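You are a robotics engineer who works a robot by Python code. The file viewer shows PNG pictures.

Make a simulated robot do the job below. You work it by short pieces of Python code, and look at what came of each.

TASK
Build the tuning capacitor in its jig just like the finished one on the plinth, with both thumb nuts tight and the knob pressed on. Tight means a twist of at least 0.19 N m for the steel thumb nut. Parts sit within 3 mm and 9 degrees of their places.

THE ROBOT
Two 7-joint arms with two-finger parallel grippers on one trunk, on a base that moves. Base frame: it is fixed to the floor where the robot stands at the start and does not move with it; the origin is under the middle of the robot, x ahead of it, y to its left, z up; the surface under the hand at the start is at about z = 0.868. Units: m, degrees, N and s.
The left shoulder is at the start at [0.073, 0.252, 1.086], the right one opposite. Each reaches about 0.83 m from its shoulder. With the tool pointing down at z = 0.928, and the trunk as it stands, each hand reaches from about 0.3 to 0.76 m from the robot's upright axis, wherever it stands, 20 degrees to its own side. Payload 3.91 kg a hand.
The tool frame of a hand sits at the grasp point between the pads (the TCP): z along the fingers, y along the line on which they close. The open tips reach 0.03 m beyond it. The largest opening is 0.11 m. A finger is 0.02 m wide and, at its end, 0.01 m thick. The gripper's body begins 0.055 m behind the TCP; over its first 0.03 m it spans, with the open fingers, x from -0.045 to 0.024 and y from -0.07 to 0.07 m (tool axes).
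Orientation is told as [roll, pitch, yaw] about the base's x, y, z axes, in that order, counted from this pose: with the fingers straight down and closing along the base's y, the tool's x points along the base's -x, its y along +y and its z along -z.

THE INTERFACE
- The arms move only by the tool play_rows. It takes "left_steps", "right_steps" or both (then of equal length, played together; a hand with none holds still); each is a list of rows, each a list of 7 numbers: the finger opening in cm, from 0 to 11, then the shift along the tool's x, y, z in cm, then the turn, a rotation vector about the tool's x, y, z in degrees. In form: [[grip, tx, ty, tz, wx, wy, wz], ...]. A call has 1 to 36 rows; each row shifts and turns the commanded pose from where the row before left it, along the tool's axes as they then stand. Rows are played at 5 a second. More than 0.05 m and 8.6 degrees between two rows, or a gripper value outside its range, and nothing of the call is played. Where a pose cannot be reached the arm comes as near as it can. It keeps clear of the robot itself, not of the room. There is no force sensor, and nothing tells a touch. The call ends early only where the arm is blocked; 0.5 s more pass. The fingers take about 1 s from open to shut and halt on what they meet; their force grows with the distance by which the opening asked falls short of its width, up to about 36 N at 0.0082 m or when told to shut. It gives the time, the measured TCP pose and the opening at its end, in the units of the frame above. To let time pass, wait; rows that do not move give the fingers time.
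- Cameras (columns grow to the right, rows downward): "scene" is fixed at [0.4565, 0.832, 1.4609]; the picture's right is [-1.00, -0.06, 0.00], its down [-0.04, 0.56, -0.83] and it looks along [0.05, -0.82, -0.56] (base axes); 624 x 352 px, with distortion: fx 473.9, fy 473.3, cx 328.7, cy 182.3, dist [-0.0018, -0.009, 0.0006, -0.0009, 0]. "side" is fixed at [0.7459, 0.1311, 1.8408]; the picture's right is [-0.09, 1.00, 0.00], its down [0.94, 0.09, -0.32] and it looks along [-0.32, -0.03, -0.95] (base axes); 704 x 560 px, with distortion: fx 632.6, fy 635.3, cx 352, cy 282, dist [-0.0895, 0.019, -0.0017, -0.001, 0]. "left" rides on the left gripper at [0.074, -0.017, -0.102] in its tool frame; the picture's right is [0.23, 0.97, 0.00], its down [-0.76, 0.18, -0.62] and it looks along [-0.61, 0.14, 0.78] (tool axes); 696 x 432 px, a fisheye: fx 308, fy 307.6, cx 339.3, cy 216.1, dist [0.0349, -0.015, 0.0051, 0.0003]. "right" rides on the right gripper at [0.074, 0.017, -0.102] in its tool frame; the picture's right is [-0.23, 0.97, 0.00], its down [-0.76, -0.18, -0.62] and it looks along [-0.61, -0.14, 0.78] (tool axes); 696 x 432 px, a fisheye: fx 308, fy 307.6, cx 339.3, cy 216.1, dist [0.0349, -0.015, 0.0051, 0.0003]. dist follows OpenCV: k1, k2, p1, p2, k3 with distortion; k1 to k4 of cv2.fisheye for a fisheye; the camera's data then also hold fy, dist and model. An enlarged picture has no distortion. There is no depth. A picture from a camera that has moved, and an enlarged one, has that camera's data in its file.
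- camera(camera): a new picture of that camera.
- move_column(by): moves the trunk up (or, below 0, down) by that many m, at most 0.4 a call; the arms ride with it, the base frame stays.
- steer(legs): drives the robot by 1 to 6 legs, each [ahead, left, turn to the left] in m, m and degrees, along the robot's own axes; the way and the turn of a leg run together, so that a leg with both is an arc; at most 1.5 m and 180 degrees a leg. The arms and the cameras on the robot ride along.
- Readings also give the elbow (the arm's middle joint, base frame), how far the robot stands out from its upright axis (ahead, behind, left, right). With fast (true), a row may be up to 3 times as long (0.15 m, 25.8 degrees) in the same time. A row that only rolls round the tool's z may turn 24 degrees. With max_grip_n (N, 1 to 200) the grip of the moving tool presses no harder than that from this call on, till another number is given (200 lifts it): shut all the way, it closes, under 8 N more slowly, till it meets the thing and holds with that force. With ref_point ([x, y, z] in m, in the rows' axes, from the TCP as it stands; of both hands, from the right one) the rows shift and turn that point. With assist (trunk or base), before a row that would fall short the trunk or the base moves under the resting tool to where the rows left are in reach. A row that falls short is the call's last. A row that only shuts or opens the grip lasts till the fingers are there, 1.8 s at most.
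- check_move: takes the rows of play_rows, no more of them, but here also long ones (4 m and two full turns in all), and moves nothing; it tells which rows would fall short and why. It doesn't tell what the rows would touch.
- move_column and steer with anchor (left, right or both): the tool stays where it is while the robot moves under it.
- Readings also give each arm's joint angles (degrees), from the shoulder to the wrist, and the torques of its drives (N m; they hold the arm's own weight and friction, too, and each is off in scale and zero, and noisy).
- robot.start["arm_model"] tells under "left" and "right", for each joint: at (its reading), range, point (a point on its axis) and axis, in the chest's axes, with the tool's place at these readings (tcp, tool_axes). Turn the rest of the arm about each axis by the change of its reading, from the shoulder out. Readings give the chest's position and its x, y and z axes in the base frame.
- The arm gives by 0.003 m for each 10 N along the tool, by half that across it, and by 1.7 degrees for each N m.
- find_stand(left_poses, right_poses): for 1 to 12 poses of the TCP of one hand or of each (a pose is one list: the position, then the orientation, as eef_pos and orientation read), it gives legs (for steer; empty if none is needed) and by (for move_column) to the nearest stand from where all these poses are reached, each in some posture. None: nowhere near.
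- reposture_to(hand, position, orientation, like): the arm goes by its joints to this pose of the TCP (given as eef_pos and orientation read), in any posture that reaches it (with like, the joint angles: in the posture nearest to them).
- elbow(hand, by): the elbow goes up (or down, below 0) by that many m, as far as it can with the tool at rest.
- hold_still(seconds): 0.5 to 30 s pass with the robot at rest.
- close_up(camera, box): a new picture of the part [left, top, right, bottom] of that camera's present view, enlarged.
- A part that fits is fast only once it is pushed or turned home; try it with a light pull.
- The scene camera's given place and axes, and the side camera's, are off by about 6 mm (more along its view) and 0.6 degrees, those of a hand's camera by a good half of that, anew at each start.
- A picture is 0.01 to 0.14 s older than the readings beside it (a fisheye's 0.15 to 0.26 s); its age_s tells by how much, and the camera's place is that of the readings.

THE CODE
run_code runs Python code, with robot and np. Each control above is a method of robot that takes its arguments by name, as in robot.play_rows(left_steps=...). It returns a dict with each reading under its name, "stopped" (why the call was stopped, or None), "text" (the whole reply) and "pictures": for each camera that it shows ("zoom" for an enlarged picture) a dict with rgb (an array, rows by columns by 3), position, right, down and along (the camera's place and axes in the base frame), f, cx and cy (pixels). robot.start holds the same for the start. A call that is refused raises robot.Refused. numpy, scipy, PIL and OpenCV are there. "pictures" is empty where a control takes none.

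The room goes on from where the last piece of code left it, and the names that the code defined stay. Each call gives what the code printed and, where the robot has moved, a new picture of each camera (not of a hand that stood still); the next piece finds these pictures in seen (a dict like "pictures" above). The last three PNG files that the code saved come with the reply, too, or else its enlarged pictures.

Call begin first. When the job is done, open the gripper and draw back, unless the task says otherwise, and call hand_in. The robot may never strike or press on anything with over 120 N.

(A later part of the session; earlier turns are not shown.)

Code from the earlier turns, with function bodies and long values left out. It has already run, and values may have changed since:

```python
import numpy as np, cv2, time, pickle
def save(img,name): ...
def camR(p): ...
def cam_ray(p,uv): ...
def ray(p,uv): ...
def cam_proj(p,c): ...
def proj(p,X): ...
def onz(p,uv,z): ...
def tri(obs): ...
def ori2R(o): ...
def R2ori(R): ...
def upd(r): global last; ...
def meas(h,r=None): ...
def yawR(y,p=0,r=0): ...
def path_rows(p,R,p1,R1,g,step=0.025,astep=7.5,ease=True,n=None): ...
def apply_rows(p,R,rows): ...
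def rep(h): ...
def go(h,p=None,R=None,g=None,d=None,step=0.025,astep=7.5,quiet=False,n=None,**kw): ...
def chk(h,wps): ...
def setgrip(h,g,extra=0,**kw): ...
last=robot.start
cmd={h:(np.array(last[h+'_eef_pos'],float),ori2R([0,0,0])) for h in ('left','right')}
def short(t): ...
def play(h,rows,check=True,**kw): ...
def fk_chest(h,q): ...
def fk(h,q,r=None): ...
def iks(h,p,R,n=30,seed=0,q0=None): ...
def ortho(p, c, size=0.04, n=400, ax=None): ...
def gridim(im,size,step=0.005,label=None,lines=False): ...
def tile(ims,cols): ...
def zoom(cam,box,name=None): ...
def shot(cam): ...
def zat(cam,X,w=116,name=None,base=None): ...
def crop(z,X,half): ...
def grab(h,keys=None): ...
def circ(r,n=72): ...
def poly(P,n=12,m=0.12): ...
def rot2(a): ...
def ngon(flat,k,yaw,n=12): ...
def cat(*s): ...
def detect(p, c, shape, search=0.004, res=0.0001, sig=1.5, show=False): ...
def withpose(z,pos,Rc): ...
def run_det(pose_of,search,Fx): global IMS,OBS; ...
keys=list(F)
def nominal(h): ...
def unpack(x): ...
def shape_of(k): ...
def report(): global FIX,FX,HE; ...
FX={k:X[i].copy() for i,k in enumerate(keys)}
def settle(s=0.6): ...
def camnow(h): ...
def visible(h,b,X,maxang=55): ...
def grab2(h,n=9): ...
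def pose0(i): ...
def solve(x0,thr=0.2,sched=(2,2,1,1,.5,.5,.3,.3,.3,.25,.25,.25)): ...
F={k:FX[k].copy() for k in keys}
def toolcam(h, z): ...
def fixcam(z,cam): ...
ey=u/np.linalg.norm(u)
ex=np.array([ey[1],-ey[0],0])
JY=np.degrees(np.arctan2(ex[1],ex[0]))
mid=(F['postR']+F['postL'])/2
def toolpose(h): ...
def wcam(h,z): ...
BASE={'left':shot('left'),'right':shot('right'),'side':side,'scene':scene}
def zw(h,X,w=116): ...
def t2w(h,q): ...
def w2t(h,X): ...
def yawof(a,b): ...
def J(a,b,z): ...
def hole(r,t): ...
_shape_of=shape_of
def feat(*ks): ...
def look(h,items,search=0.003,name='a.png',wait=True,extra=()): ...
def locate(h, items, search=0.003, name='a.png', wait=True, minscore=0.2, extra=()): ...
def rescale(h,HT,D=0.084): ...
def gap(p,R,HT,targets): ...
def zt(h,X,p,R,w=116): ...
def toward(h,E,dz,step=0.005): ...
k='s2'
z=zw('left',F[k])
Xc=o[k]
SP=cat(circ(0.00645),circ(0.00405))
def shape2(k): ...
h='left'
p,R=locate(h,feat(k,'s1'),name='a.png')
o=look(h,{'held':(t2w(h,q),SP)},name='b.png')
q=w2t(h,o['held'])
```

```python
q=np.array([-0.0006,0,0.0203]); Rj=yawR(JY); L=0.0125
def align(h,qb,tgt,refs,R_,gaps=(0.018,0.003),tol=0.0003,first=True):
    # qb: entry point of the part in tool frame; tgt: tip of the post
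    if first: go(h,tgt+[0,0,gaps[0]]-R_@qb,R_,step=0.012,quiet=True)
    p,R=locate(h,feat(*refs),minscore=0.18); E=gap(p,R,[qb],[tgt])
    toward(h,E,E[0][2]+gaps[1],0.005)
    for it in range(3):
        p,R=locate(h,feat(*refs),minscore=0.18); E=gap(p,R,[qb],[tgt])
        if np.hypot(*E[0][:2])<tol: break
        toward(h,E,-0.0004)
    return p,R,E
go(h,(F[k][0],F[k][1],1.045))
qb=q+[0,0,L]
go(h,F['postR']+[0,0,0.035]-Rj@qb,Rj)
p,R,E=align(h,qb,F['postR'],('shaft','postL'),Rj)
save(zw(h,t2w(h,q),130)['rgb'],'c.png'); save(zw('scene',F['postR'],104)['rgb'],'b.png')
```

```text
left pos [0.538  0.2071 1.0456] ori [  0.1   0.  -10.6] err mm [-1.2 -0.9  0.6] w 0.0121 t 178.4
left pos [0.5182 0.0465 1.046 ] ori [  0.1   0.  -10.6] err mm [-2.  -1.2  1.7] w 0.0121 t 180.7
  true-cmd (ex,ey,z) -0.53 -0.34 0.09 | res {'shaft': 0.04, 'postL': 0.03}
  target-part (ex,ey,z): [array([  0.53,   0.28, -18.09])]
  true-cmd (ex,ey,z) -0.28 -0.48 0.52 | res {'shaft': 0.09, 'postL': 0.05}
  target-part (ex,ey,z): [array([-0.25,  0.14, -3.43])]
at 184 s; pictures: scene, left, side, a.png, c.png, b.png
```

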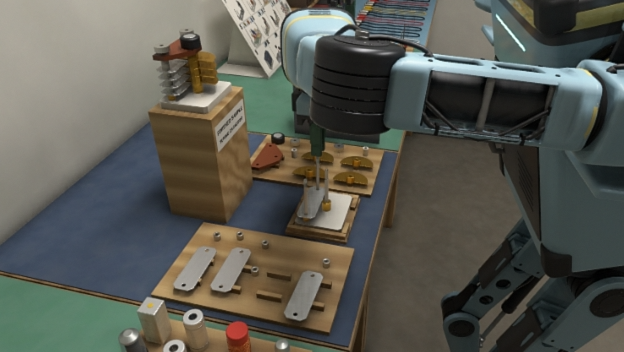

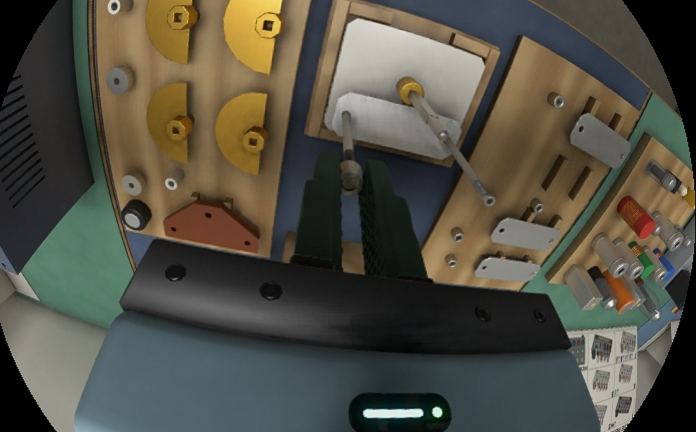

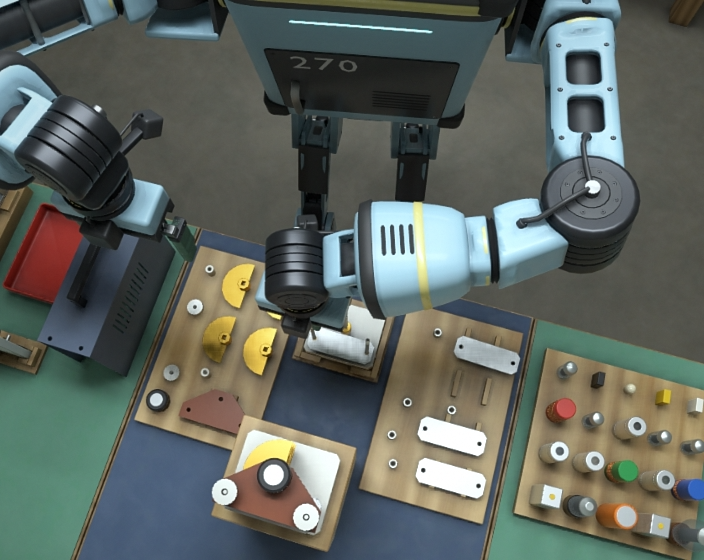

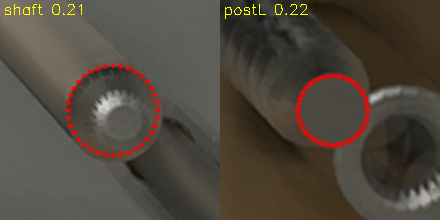

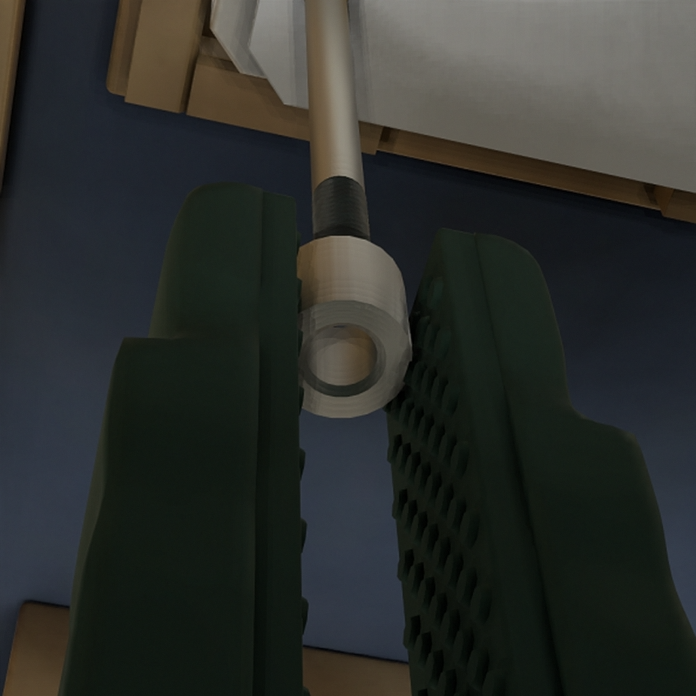

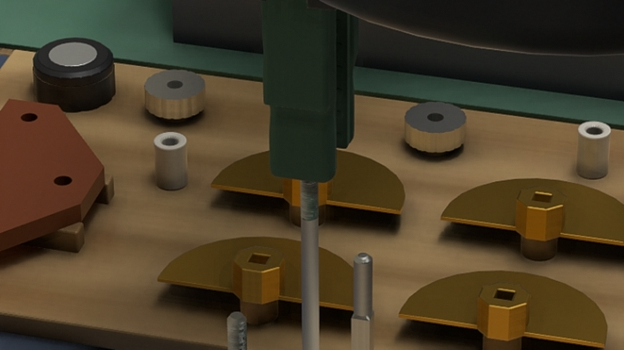

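```python
toward(h,E,-0.010,0.002)
p,R=locate(h,feat('shaft','postL'),minscore=0.18); E=gap(p,R,[qb],[F['postR']])
o=look(h,{'held':(t2w(h,q),SP)},name='b.png',wait=False)
save(zw(h,t2w(h,q),130)['rgb'],'c.png')
```

```text
true-cmd (ex,ey,z) 0.29 -0.46 0.86 | res {'shaft': 0.09, 'postL': 0.08}
  target-part (ex,ey,z): [array([-0.56, -0.02,  6.24])]
  held off mm (ex,ey) 0.04 -0.01 score 0.33
at 187 s; pictures: scene, left, side, a.png, b.png, c.png
```

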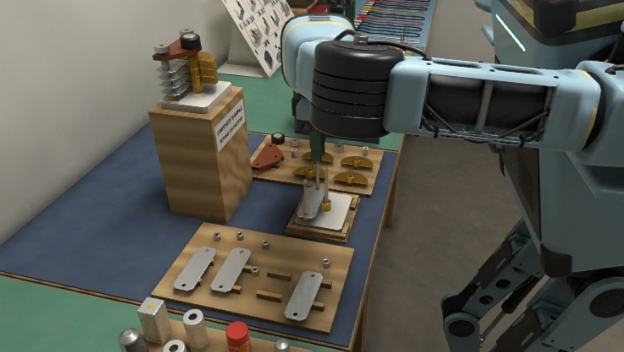

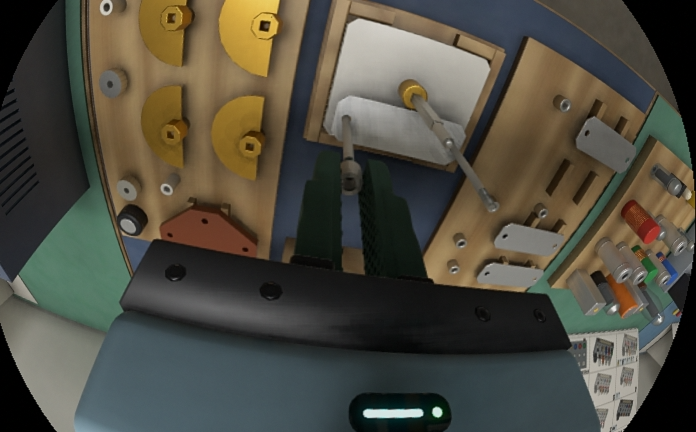

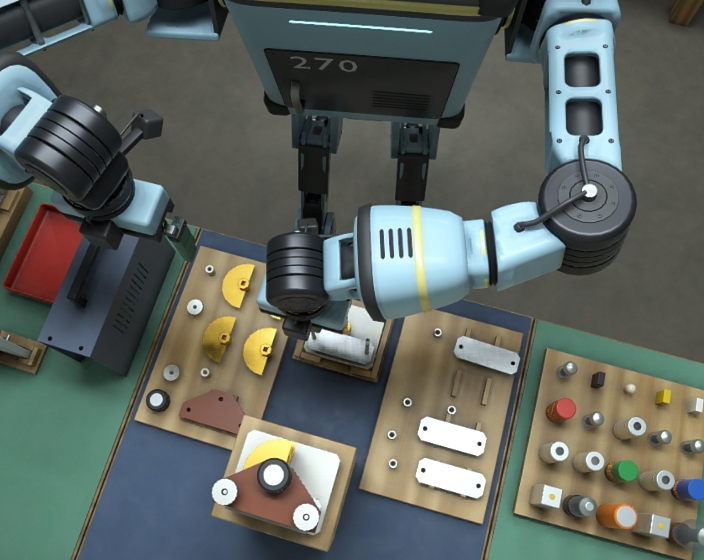

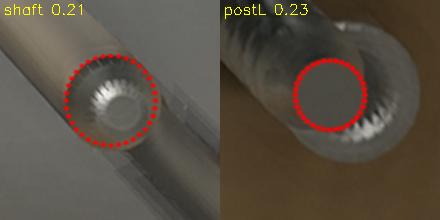

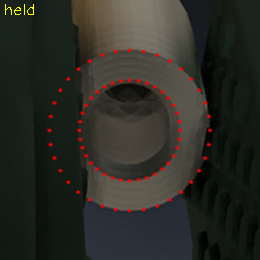

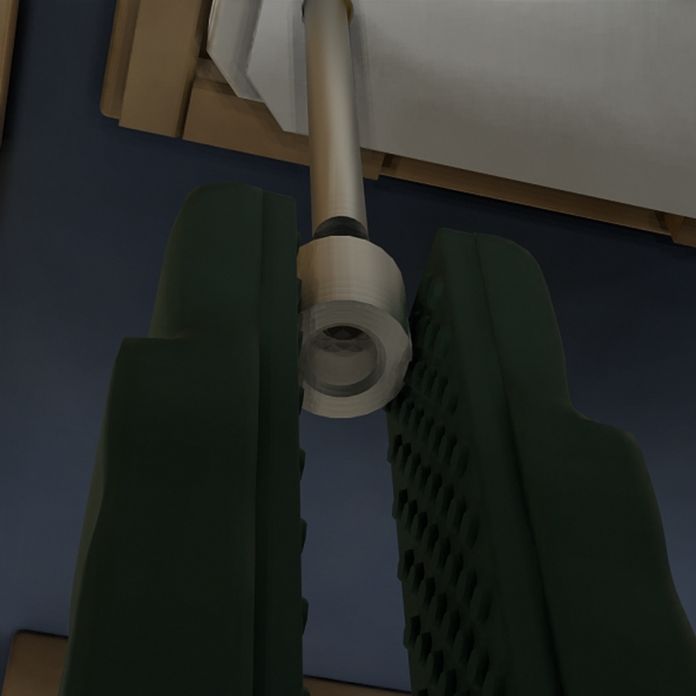

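```python
go(h,d=(0,0,-0.03),step=0.005)
p,R=locate(h,feat('shaft','postL','postR'),minscore=0.18); E=gap(p,R,[qb],[F['postR']])
zb=(p+R@qb)[2]
go(h,d=(0,0,0.8975-zb),step=0.006)
o=look(h,{'held':(t2w(h,q),SP)},name=None)
save(zw(h,t2w(h,q),160)['rgb'],'b.png')
setgrip(h,2.4,extra=1)
go(h,d=(0,0,0.105),step=0.02)
settle(); save(zw(h,J(0,-0.02,0.91),160)['rgb'],'c.png')
```

```text
left pos [0.5184 0.0474 0.9734] ori [  0.2   0.1 -10.6] err mm [-2.2 -0.7  1.2] w 0.0121 t 188.5
  true-cmd (ex,ey,z) -0.61 -0.95 1.40 | res {'shaft': 0.02, 'postL': 0.03, 'postR': 0.04}
  target-part (ex,ey,z): [array([ 0.34,  0.47, 35.7 ])]
left pos [0.5204 0.0479 0.9301] ori [  0.2   0.1 -10.6] err mm [-0.2 -0.2  1.2] w 0.0109 t 191.7
  held off mm (ex,ey) -0.70 -0.14 score 0.17
left width 0.0241
left pos [0.519  0.0464 1.0374] ori [  0.2   0.1 -10.6] err mm [-1.6 -1.7  3.5] w 0.0241 t 195.3
at 196 s; pictures: scene, left, side, a.png, b.png, c.png
```

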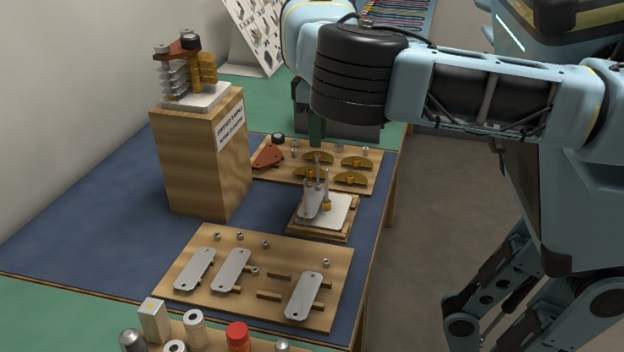

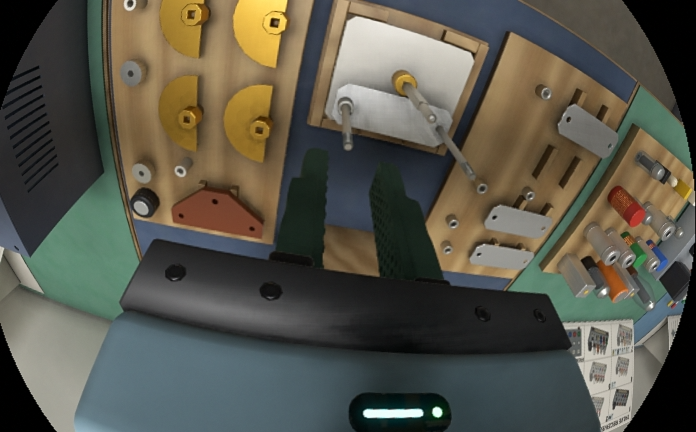

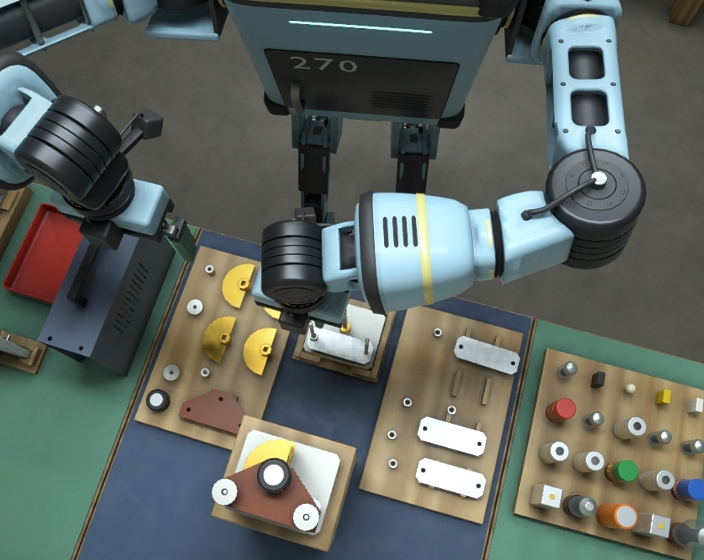

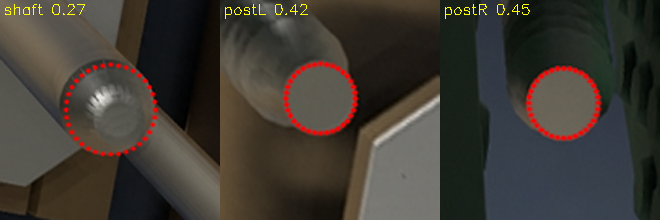

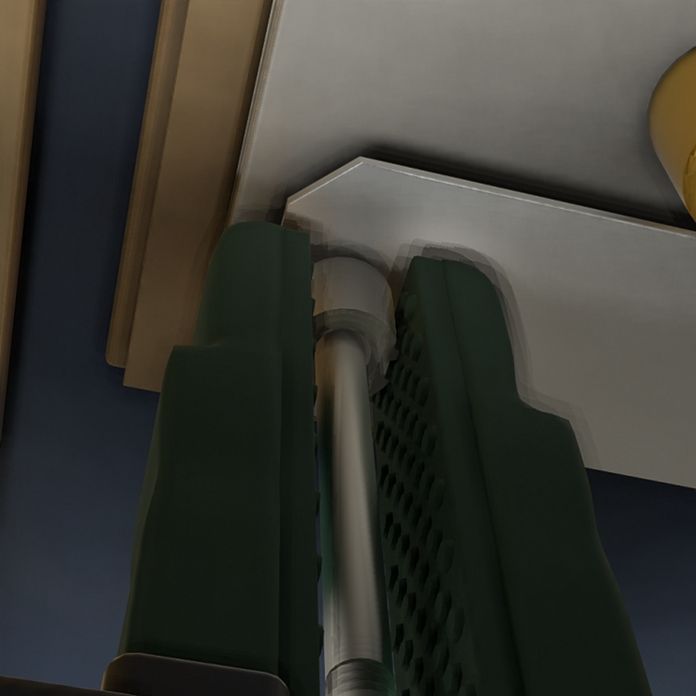

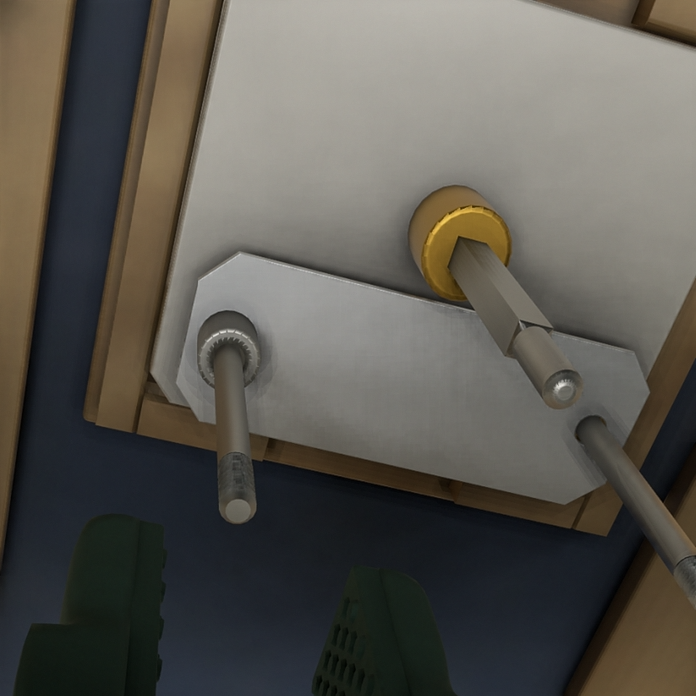

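```python
rep(h)
p,R=locate(h,feat('shaft','postL','postR','v4','bS'),search=0.004)
z=zt(h,J(0,-0.042,0.909),p,R); Y,sc,im=detect(z,J(0,-0.042,0.909),SP,0.003,show=True); print((Y-J(0,-0.042,0.909))@np.c_[ex,ey]*1000,sc); save(cv2.resize(im,(400,400)),'b.png')
print(last['text'])
```

```text
left pos [0.519  0.0464 1.0373] ori [  0.2   0.1 -10.6] err mm [-1.6 -1.7  3.4] w 0.0241 t 195.9
  true-cmd (ex,ey,z) 0.26 -1.12 2.02 | res {'shaft': 0.22, 'postL': 0.27, 'postR': 0.24, 'v4': 0.09, 'bS': 0.1}
[-0.7091 -0.0025] 0.23329202830791473
time: 196.5
left_eef_pos: [0.519, 0.0464, 1.0373]
left_orientation: [0.2, 0.1, -10.6]
left_grip_width: 0.0241
left_joint angles: [113.6, 5.5, -99.3, 89.4, -81.7, 81.9, -107.9]
left_joint torques: [18.4, 1.18, 7.46, -1.18, 0.03, -0.17, 0.08]
left_elbow: [0.4527, 0.3452, 1.2662]
right_eef_pos: [0.4802, -0.1502, 1.1687]
right_orientation: [0.0, 0.1, -9.9]
right_grip_width: 0.1098
right_joint angles: [119.3, 53.3, -81.5, 117.3, -73.4, 103.2, -103.7]
right_joint torques: [15.05, -2.98, 8.4, -2.21, 0.25, -0.01, -0.07]
right_elbow: [0.3372, -0.4119, 1.2781]
trunk travel left (down, up): [-0.479, 0.035]
robot x, y, heading: [0.0893, 0.0874, 0.1]
stands out: [0.479, 0.28, 0.32, 0.569]
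chest position: [0.1011, 0.0893, 1.2303]
chest axes: [[0.963, 0.0, -0.2694], [0.0, 1.0, 0.0], [0.2694, 0.0, 0.963]]
at 197 s; pictures: scene, side, a.png, b.png
```

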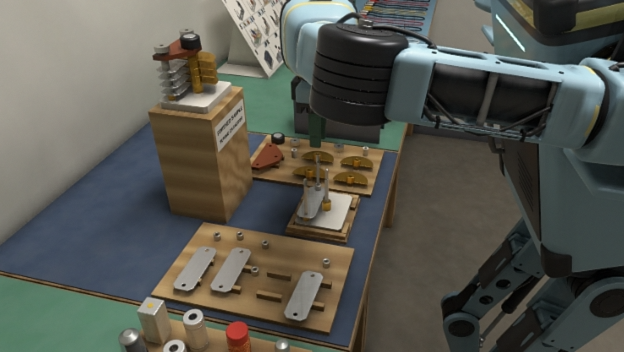

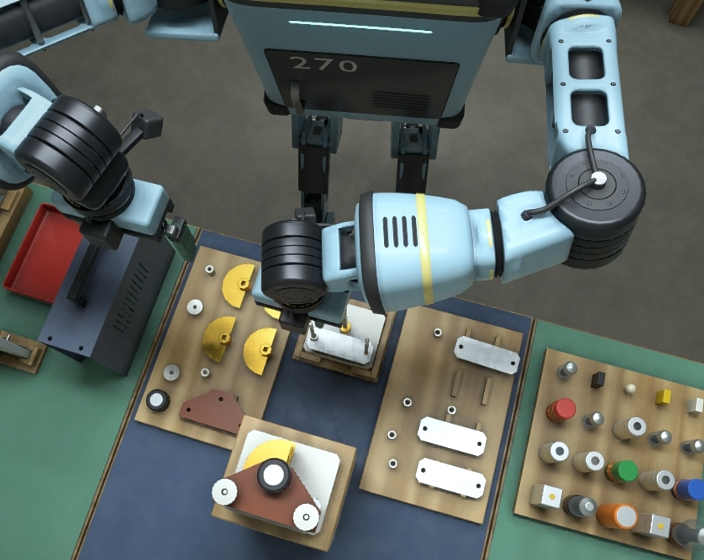

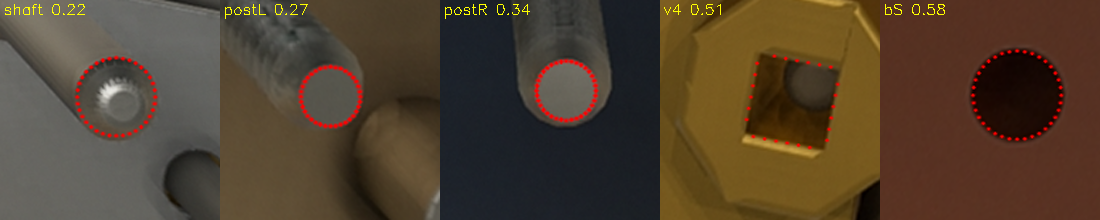

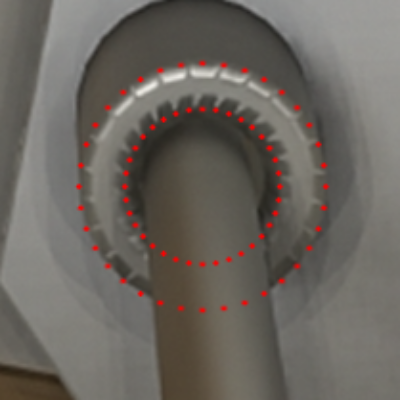

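```python
lib9 = r'''
def rebase(h,p,g=0.6): cmd[h]=(cmd[h][0]+g*(p-cmd[h][0]),cmd[h][1])
def refs_for(h,n=3,excl=(),maxang=56):
    b=wcam(h,BASE[h]); out=[]; p,R=toolpose(h); w=last[h+'_grip_width']
    # finger outlines for the present opening
    masks=[]
    for s in (-1,1):
        P=np.array([[x,s*(w/2+y),z] for x in(-.011,.011) for y,z in((0,.031),(.012,.031),(0,-.055),(.022,-.055),(.02,.01))])
        masks.append(cv2.convexHull(proj(b,p+P@R.T).astype(np.float32)))
    for k in keys:
        if k in gone or k in excl: continue
        u,v=proj(b,F[k])[0]; c=(F[k]-b['position'])@camR(b)
        if not(30<u<666 and 18<v<((292-0.1*(u-130)) if h=='right' else 228+0.11*(u-130)) and c[2]/np.linalg.norm(c)>np.cos(np.radians(maxang))): continue
        if any(cv2.pointPolygonTest(m,(float(u),float(v)),True)>-12 for m in masks): continue
        out.append((np.linalg.norm(c)*(1.4 if k[0] in 'sl' else 1),k))
    return [k for _,k in sorted(out)[:n]]
def travel(h,p,R=None,g=None,zsafe=1.045):
    p=np.array(p,float); p0=cmd[h][0]; z=max(zsafe,p[2])
    if p0[2]<zsafe-0.002: go(h,(p0[0],p0[1],zsafe),step=0.02,quiet=True)
    go(h,(p[0],p[1],z),R,g=g,quiet=True)
    if z>p[2]+1e-4: go(h,p,step=0.02,quiet=True)
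def pick(h,k,Rg,qwant,w,force,shape=None,lift=0.03,hover=0.02,nref=3):
    # bring the mapped feature k to the tool point qwant, grip, lift
    qwant=np.array(qwant,float); shape=shape or shape2(k); T=F[k]-Rg@qwant
    travel(h,(T[0],T[1],1.045),Rg)
    if abs(last[h+'_grip_width']*100-w)>0.1: setgrip(h,w,max_grip_n=200)
    go(h,T+[0,0,hover],step=0.02,quiet=True); settle()
    rf=refs_for(h,nref,excl=(k,)); p,R=locate(h,{**feat(*rf),k:(F[k],shape)},search=0.004,minscore=0.27,wait=False,name=None); rebase(h,p,1.0)
    go(h,T,step=0.006,quiet=True); settle()
    rf=refs_for(h,nref,excl=(k,)); p,R=locate(h,{**feat(*rf),k:(F[k],shape)},minscore=0.27,wait=False,name='a.png')
    q=R.T@(F[k]-p); print('  in tool before grip',q*1000)
    setgrip(h,0,extra=2,max_grip_n=force); gone.add(k)
    go(h,d=(0,0,lift),step=0.008,quiet=True)
    o=look(h,{'held':(t2w(h,q),shape)},search=0.002,name='b.png'); q=w2t(h,o['held']); print('  held',q*1000,'w',last[h+'_grip_width'])
    return q
def thread(h,q,L,post,R_,refs,shape):
    qb=q+R_.T@np.array([0,0,-L]); tgt=F[post]
    travel(h,tgt+[0,0,0.035]-R_@qb,R_)
    p,R,E=align(h,qb,tgt,refs,R_)
    toward(h,E,-0.012,0.002)
    p,R=locate(h,feat(*refs),minscore=0.18); E=gap(p,R,[qb],[tgt])
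    o=look(h,{'held':(t2w(h,q),shape)},search=0.002,name='b.png',wait=False); print('  w',last[h+'_grip_width'])
    save(zw(h,t2w(h,q),130)['rgb'],'c.png')
    return qb,p,R,E
def seat(h,qb,p,R,E,post,zseat,refs,wopen,above=0.0015):
    zb=(p+R@qb)[2]
    if zb-zseat>0.03:
        toward(h,[E[0]*0.5],-(zb-zseat)/2,0.005)
        p,R=locate(h,feat(*refs,post),minscore=0.18,name=None); E=gap(p,R,[qb],[F[post]]); zb=(p+R@qb)[2]
    toward(h,[E[0]*0.5],zseat+above-zb,0.005); settle(0.5); rep(h)
    save(zw(h,t2w(h,qb),160)['rgb'],'b.png')
    setgrip(h,wopen,extra=1)
    go(h,(cmd[h][0][0],cmd[h][0][1],1.04),step=0.02,quiet=True)
    p,R=locate(h,feat('shaft','postR','postL'),search=0.004); rebase(h,p)
    save(gridim(ortho(zt(h,J(-0.01,0,zseat),p,R,240),J(-0.015,0,zseat),0.13,650,(ey,ex)),0.13,0.01),'c.png')
    return p,R
'''
open('/workdir/lib9.py','w').write(lib9); exec(lib9)
gone={'h2a','h2b','s2'}
rebase(h,p)
q=pick(h,'s1',Rj,(0,0,0.020),3.0,12)
```

```text
left width 0.03
  true-cmd (ex,ey,z) -1.09 -0.46 -0.76 | res {'h1b': 0.04, 's1': 0.06}
  true-cmd (ex,ey,z) -0.24 0.31 0.85 | res {'h1b': 0.04, 's1': 0.02}
  in tool before grip [-0.2054 -0.3471 20.8513]
left width 0.0109
  held off mm (ex,ey) -0.44 0.46 score 0.26
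  held [ 0.234   0.1087 20.8513] w 0.0109
at 209 s; pictures: scene, left, side, a.png, b.png
```

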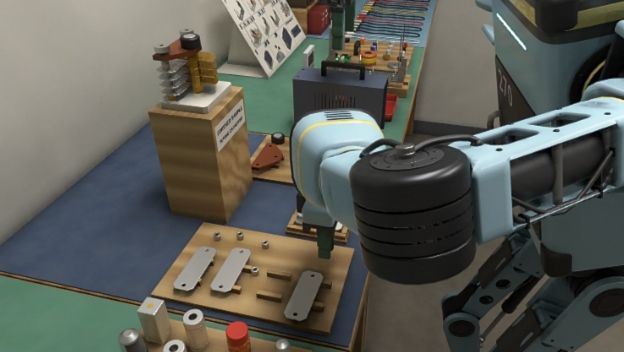

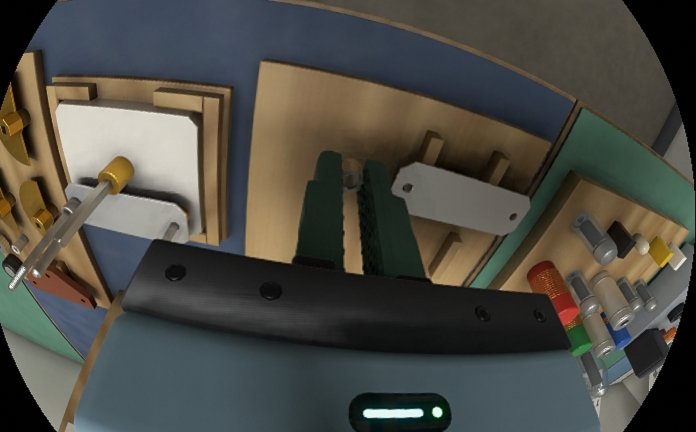

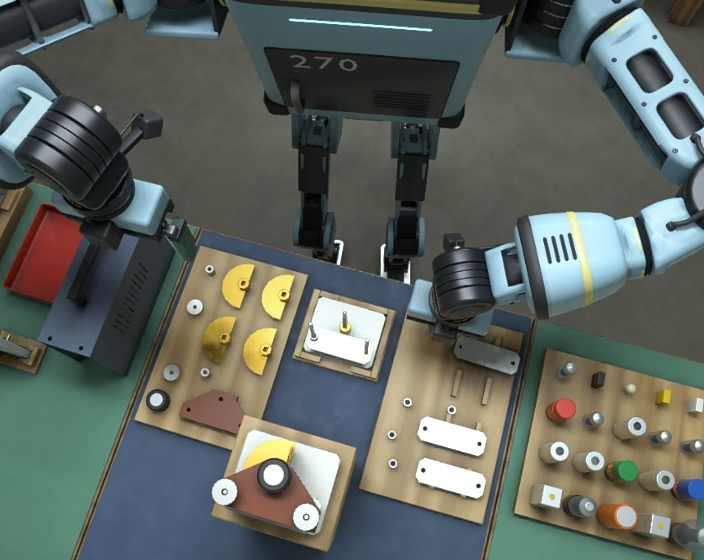

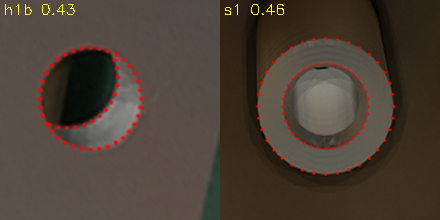

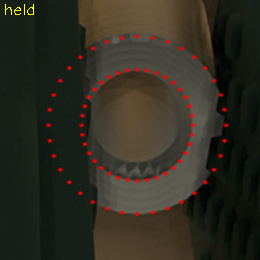

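```python
qb,p,R,E=thread(h,q,0.0125,'postL',Rj,('shaft','postR'),SP)
```

```text
true-cmd (ex,ey,z) -0.33 0.08 0.77 | res {'shaft': 0.23, 'postR': 0.21}
  target-part (ex,ey,z): [array([  0.27,  -0.13, -18.77])]
  true-cmd (ex,ey,z) 0.23 0.71 0.11 | res {'shaft': 0.23, 'postR': 0.25}
  target-part (ex,ey,z): [array([-0.56, -0.63, -2.35])]
  true-cmd (ex,ey,z) -0.23 1.18 0.77 | res {'shaft': 0.22, 'postR': 0.23}
  target-part (ex,ey,z): [array([ 0.46, -0.47, -2.6 ])]
  true-cmd (ex,ey,z) -0.28 0.67 0.89 | res {'shaft': 0.24, 'postR': 0.21}
  target-part (ex,ey,z): [array([ 0.05,  0.5 , -2.32])]
  true-cmd (ex,ey,z) -0.03 0.58 1.00 | res {'shaft': 0.23, 'postR': 0.21}
  target-part (ex,ey,z): [array([-0.3 , -0.36,  9.97])]
  held off mm (ex,ey) 0.00 0.08 score 0.26
  w 0.0109
at 222 s; pictures: scene, left, side, a.png, b.png, c.png
```

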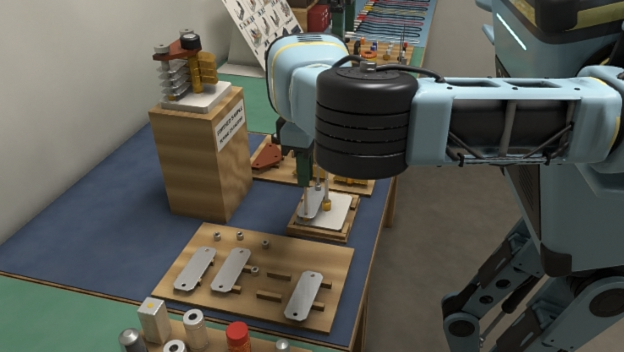

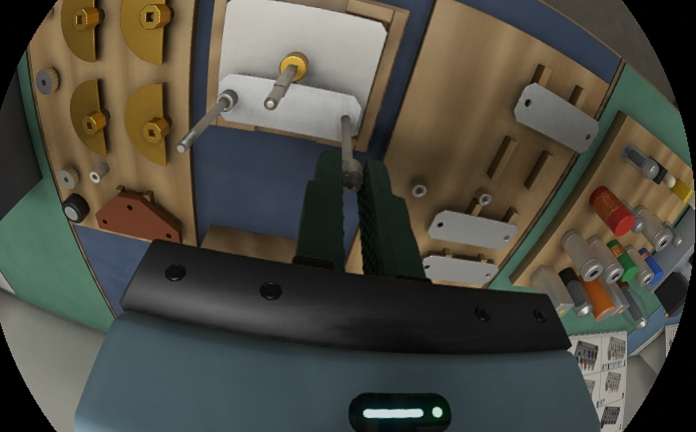

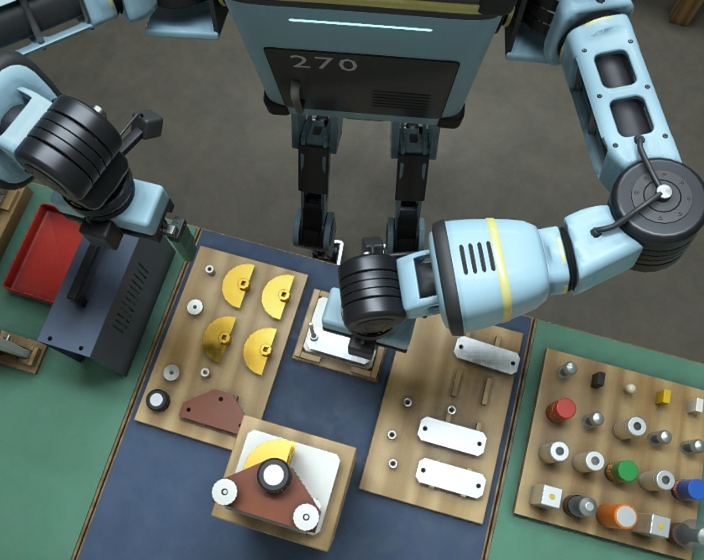

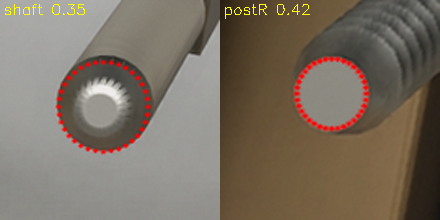

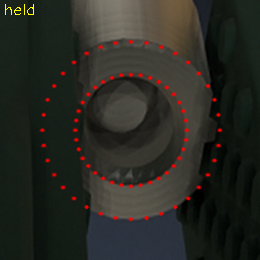

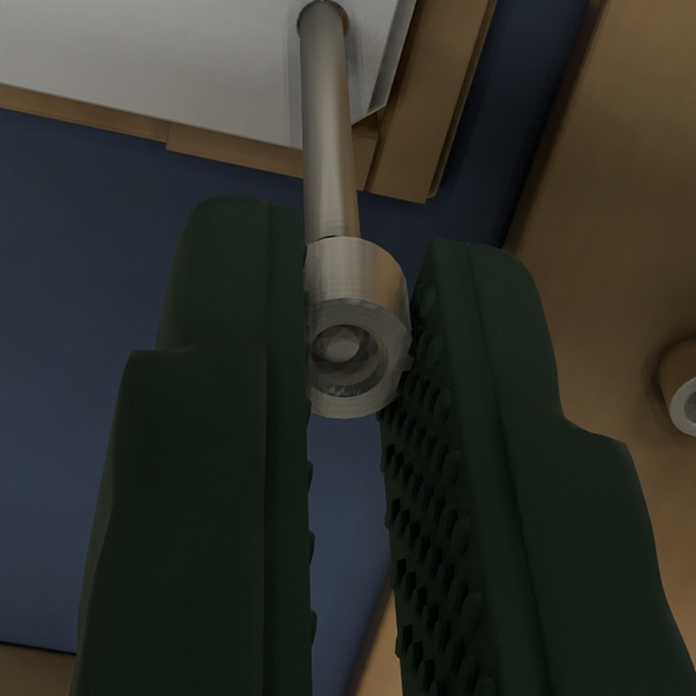

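```python
p,R=seat(h,qb,p,R,E,'postL',0.8965,('shaft','postR'),2.4)
def remap(h,n=4):
    rf=refs_for(h,n,excl=('shaft','postR','postL')); p,R=locate(h,feat(*rf),wait=False,name=None,minscore=0.27)
    out={}
    for k in ('postR','postL','shaft'):
        z=zt(h,F[k],p,R); Y,sc=detect(z,F[k],shape2(k),0.003); out[k]=Y; print('  ',k,np.round((Y-FX[k])@np.c_[ex,ey]*1000,2),round(sc,2))
    print('  jig yaw',yawof(out['postR'],out['postL'])); return out
go(h,J(0,0,1.05)); settle(); o=remap(h)
```

```text
true-cmd (ex,ey,z) 0.26 0.77 1.08 | res {'shaft': 0.13, 'postR': 0.15, 'postL': 0.02}
  target-part (ex,ey,z): [array([-0.44, -0.42, 44.88])]
left pos [0.5369 0.1298 0.9312] ori [  0.1  -0.1 -10.6] err mm [0.6 0.3 0.9] w 0.0109 t 227.5
left width 0.0239
  true-cmd (ex,ey,z) -0.41 0.61 0.92 | res {'shaft': 0.19, 'postR': 0.15, 'postL': 0.06}
left pos [0.5283 0.0895 1.0493] ori [  0.1  -0.1 -10.6] err mm [-0.2  0.6 -0.7] w 0.0239 t 231.7
  true-cmd (ex,ey,z) 0.43 -0.22 -0.90 | res {'v4': 0.04, 'v3': 0.04, 'h1a': 0.04, 'n1': 0.07}
   postR [0.05 0.36] 0.42
   postL [0.34 0.36] 0.29
   shaft [0.35 0.44] 0.32
  jig yaw -10.797373741805917
at 232 s; pictures: scene, left, side, b.png, a.png, c.png
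```

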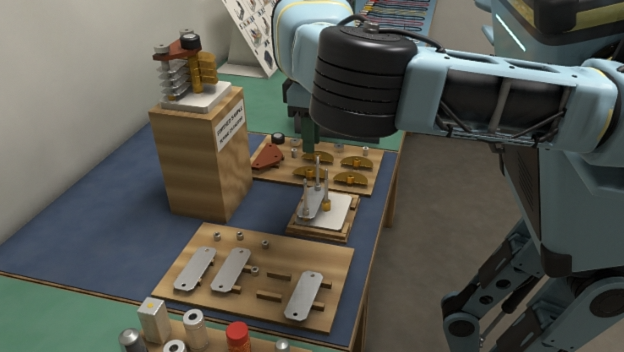

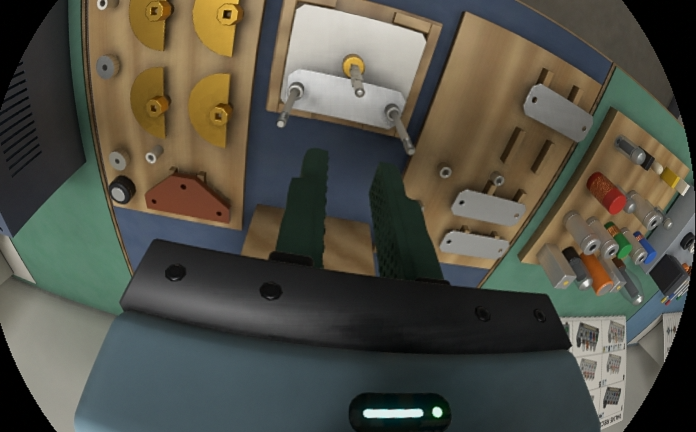

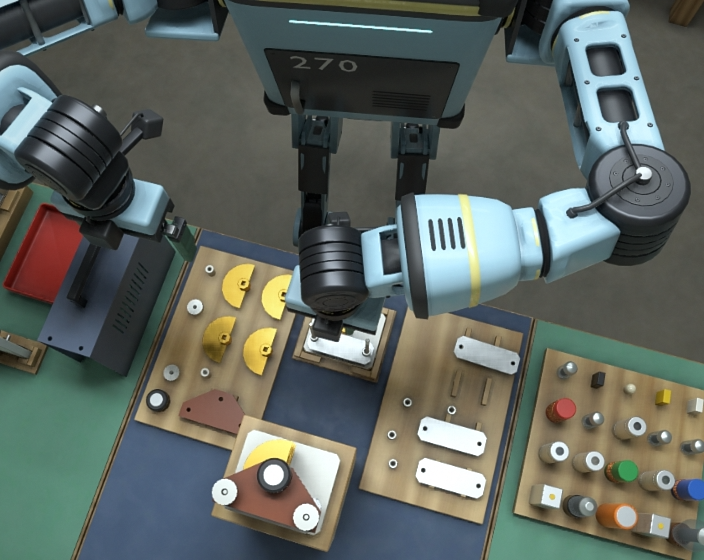

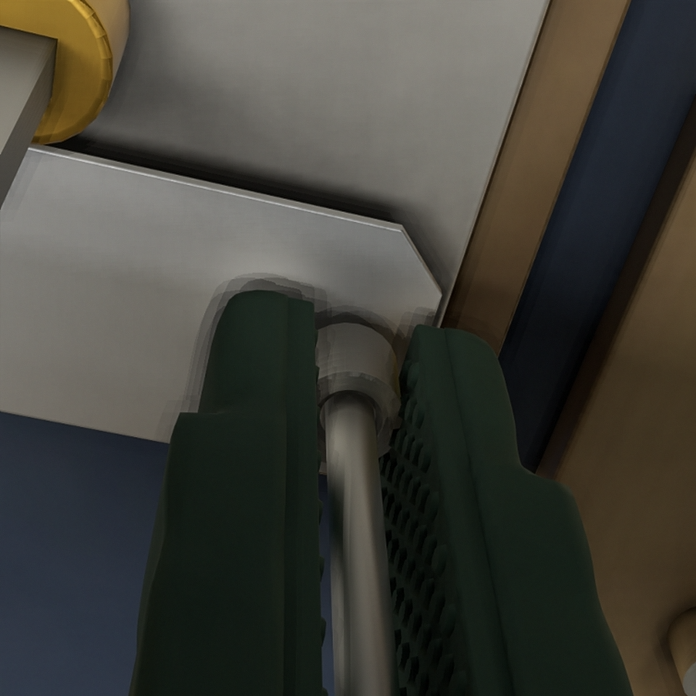

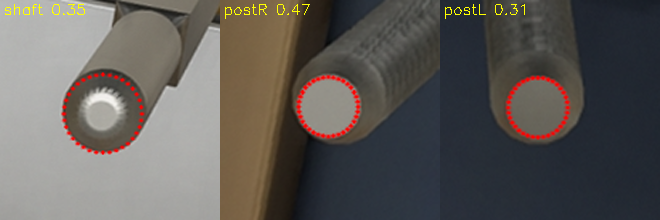

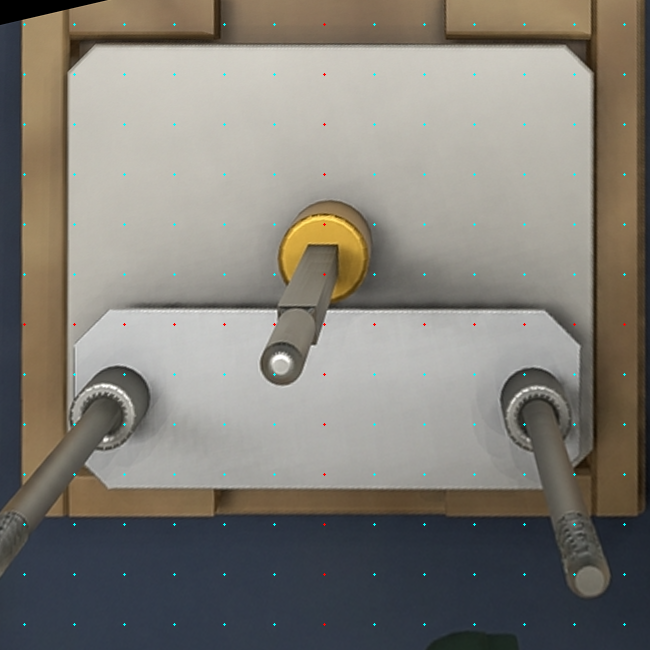

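```python
def setjig(o):
    global mid,ex,ey,JY
    A=np.array([FX[k][:2] for k in o]); B=np.array([o[k][:2] for k in o]); ca,cb=A.mean(0),B.mean(0)
    H_=(A-ca).T@(B-cb); th=np.degrees(np.arctan2(H_[0,1]-H_[1,0],H_[0,0]+H_[1,1]))
    for k in ('postR','postL','shaft'): F[k][:2]=cb+rot2(th)@(FX[k][:2]-ca)
    u=F['postL']-F['postR']; u[2]=0; ey=u/np.linalg.norm(u); ex=np.array([ey[1],-ey[0],0]); JY=np.degrees(np.arctan2(ex[1],ex[0])); mid=(F['postR']+F['postL'])/2; print('jig yaw',JY)
setjig(o)
LPARK=(0.47,0.36,1.12); RPARK=(0.48,-0.15,1.14)
go('left',(0.46,0.38,1.25),yawR(0))
zs_=zw('side',(0.735,0.05,1.17),150); zc_=zw('scene',(0.735,0.05,1.17),130)
c=np.array([0.745,0.047,1.16])
save(gridim(ortho(zs_,c,0.15,750,(ey,ex)),0.15,0.01,lines=True),'c.png')
HUB=cat(ngon(0.0066,4,-10.6),ngon(0.017,8,-10.6,5))
h='right'
travel(h,(F['v4'][0],F['v4'][1],0.96),yawR(JY)); setgrip(h,3.4,max_grip_n=200)
p,R=locate(h,feat('v4','v3','bS','bL','shaft'),search=0.004); rebase(h,p,1)
z=zt(h,F['v4'],p,R); save(gridim(ortho(z,F['v4'],0.03,600,(ey,ex)),0.03,0.001),'b.png')
```

```text
jig yaw -10.79197315690186
left pos [0.4608 0.3796 1.2489] ori [ 0.1  0.2 -0.2] err mm [ 0.8 -0.4 -1.1] w 0.0239 t 236.1
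right width 0.0339
  true-cmd (ex,ey,z) 0.36 -0.47 0.22 | res {'v4': 0.1, 'v3': 0.05, 'bS': 0.02, 'bL': 0.07, 'shaft': 0.08}
at 242 s; pictures: scene, right, left, side, c.png, a.png, b.png
```

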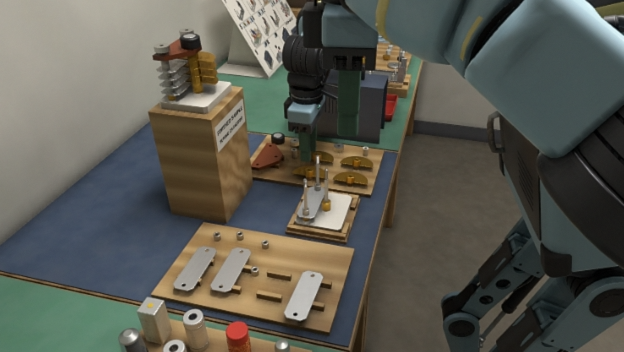

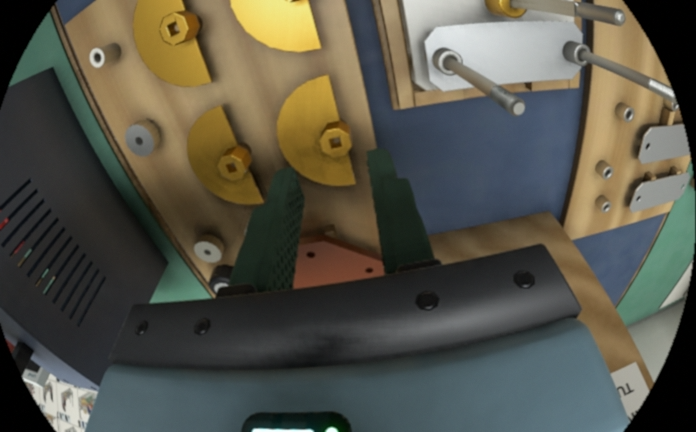

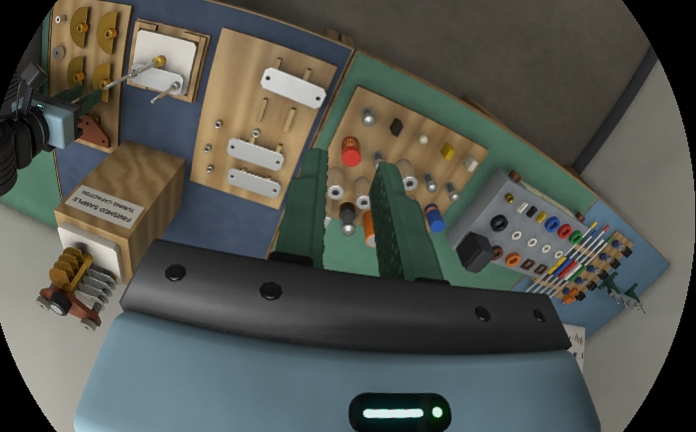

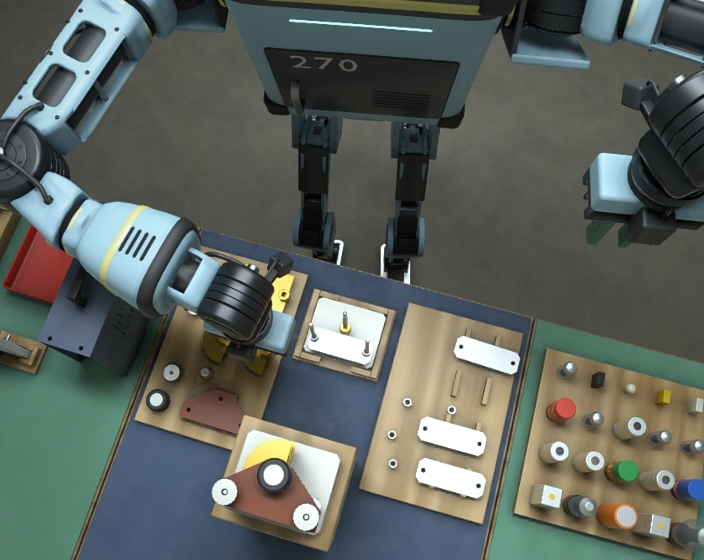

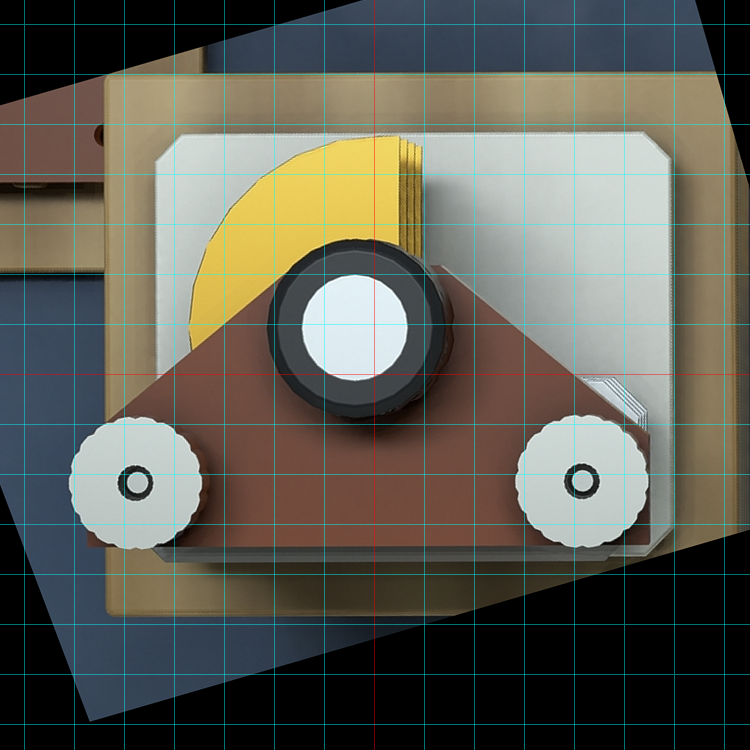

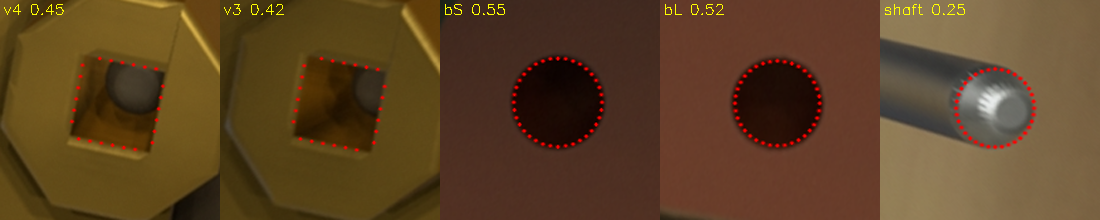

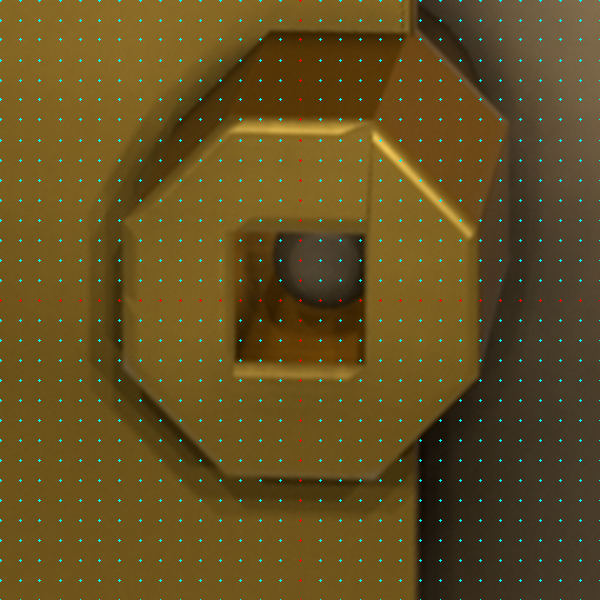

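```python
def pick(h,k,Rg,qwant,w,force,shape=None,lift=0.03,hover=0.02,nref=3):
    qwant=np.array(qwant,float); shape=shape or shape2(k); T=F[k]-Rg@qwant
    if np.hypot(*(cmd[h][0]-T)[:2])>0.004: travel(h,(T[0],T[1],1.045),Rg)
    if abs(last[h+'_grip_width']*100-w)>0.1: setgrip(h,w,max_grip_n=200)
    go(h,T+[0,0,hover],Rg,step=0.02,quiet=True); settle()
    rf=refs_for(h,nref,excl=(k,)); p,R=locate(h,{**feat(*rf),k:(F[k],shape)},search=0.004,minscore=0.27,wait=False,name=None); rebase(h,p,0.7)
    go(h,T,step=0.006,quiet=True); settle()
    rf=refs_for(h,nref,excl=(k,)); p,R=locate(h,{**feat(*rf),k:(F[k],shape)},minscore=0.27,wait=False,name='a.png')
    q=R.T@(F[k]-p); print('  in tool before grip',q*1000)
    if np.abs(q-qwant).max()>0.0017: raise RuntimeError('off')
    setgrip(h,0,extra=2,max_grip_n=force); gone.add(k)
    go(h,d=(0,0,lift),step=0.006,quiet=True)
    o=look(h,{'held':(t2w(h,q),shape)},search=0.002,name='b.png'); q=w2t(h,o['held']); print('  held',q*1000,'w',last[h+'_grip_width'])
    return q
def align(h,qb,tgt,refs,R_,gaps=(0.018,0.003),tol=0.00055,first=True):
    if first: go(h,tgt+[0,0,gaps[0]]-R_@qb,R_,step=0.012,quiet=True)
    p,R=locate(h,feat(*refs),minscore=0.18); E=gap(p,R,[qb],[tgt])
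    toward(h,[E[0]*0.8],E[0][2]+gaps[1],0.005)
    for it in range(4):
        p,R=locate(h,feat(*refs),minscore=0.18); E=gap(p,R,[qb],[tgt])
        if np.hypot(*E[0][:2])<tol or it==3: break
        toward(h,[E[0]*0.6],-0.0003)
    return p,R,E
HUB=cat(ngon(0.0066,4,-10.6),ngon(0.0178,8,-10.6,5))
Rj=yawR(JY)
q=pick(h,'v4',yawR(-10.6),(0,0,0.0205),3.4,20,shape=HUB)
def vaneview(h,q,name='c.png'):
    X=t2w(h,q+[0,0,0.0123]); z=zw(h,X,260); save(gridim(ortho(z,X,0.1,700,(ey,ex)),0.1,0.01,lines=True),name)
vaneview(h,q)
```

```text
true-cmd (ex,ey,z) -1.02 -0.56 -0.08 | res {'postR': 0.08, 'v1': 0.09, 'v3': 0.07, 'v4': 0.02}
  true-cmd (ex,ey,z) 0.05 0.26 0.81 | res {'postR': 0.09, 'v1': 0.06, 'v3': 0.08, 'v4': 0.05}
  in tool before grip [-0.0175 -0.1718 21.3094]
right width 0.0178
  held off mm (ex,ey) -0.26 0.43 score 0.43
  held [ 0.2764  0.2592 21.3095] w 0.0178
at 249 s; pictures: scene, right, side, a.png, b.png, c.png
```

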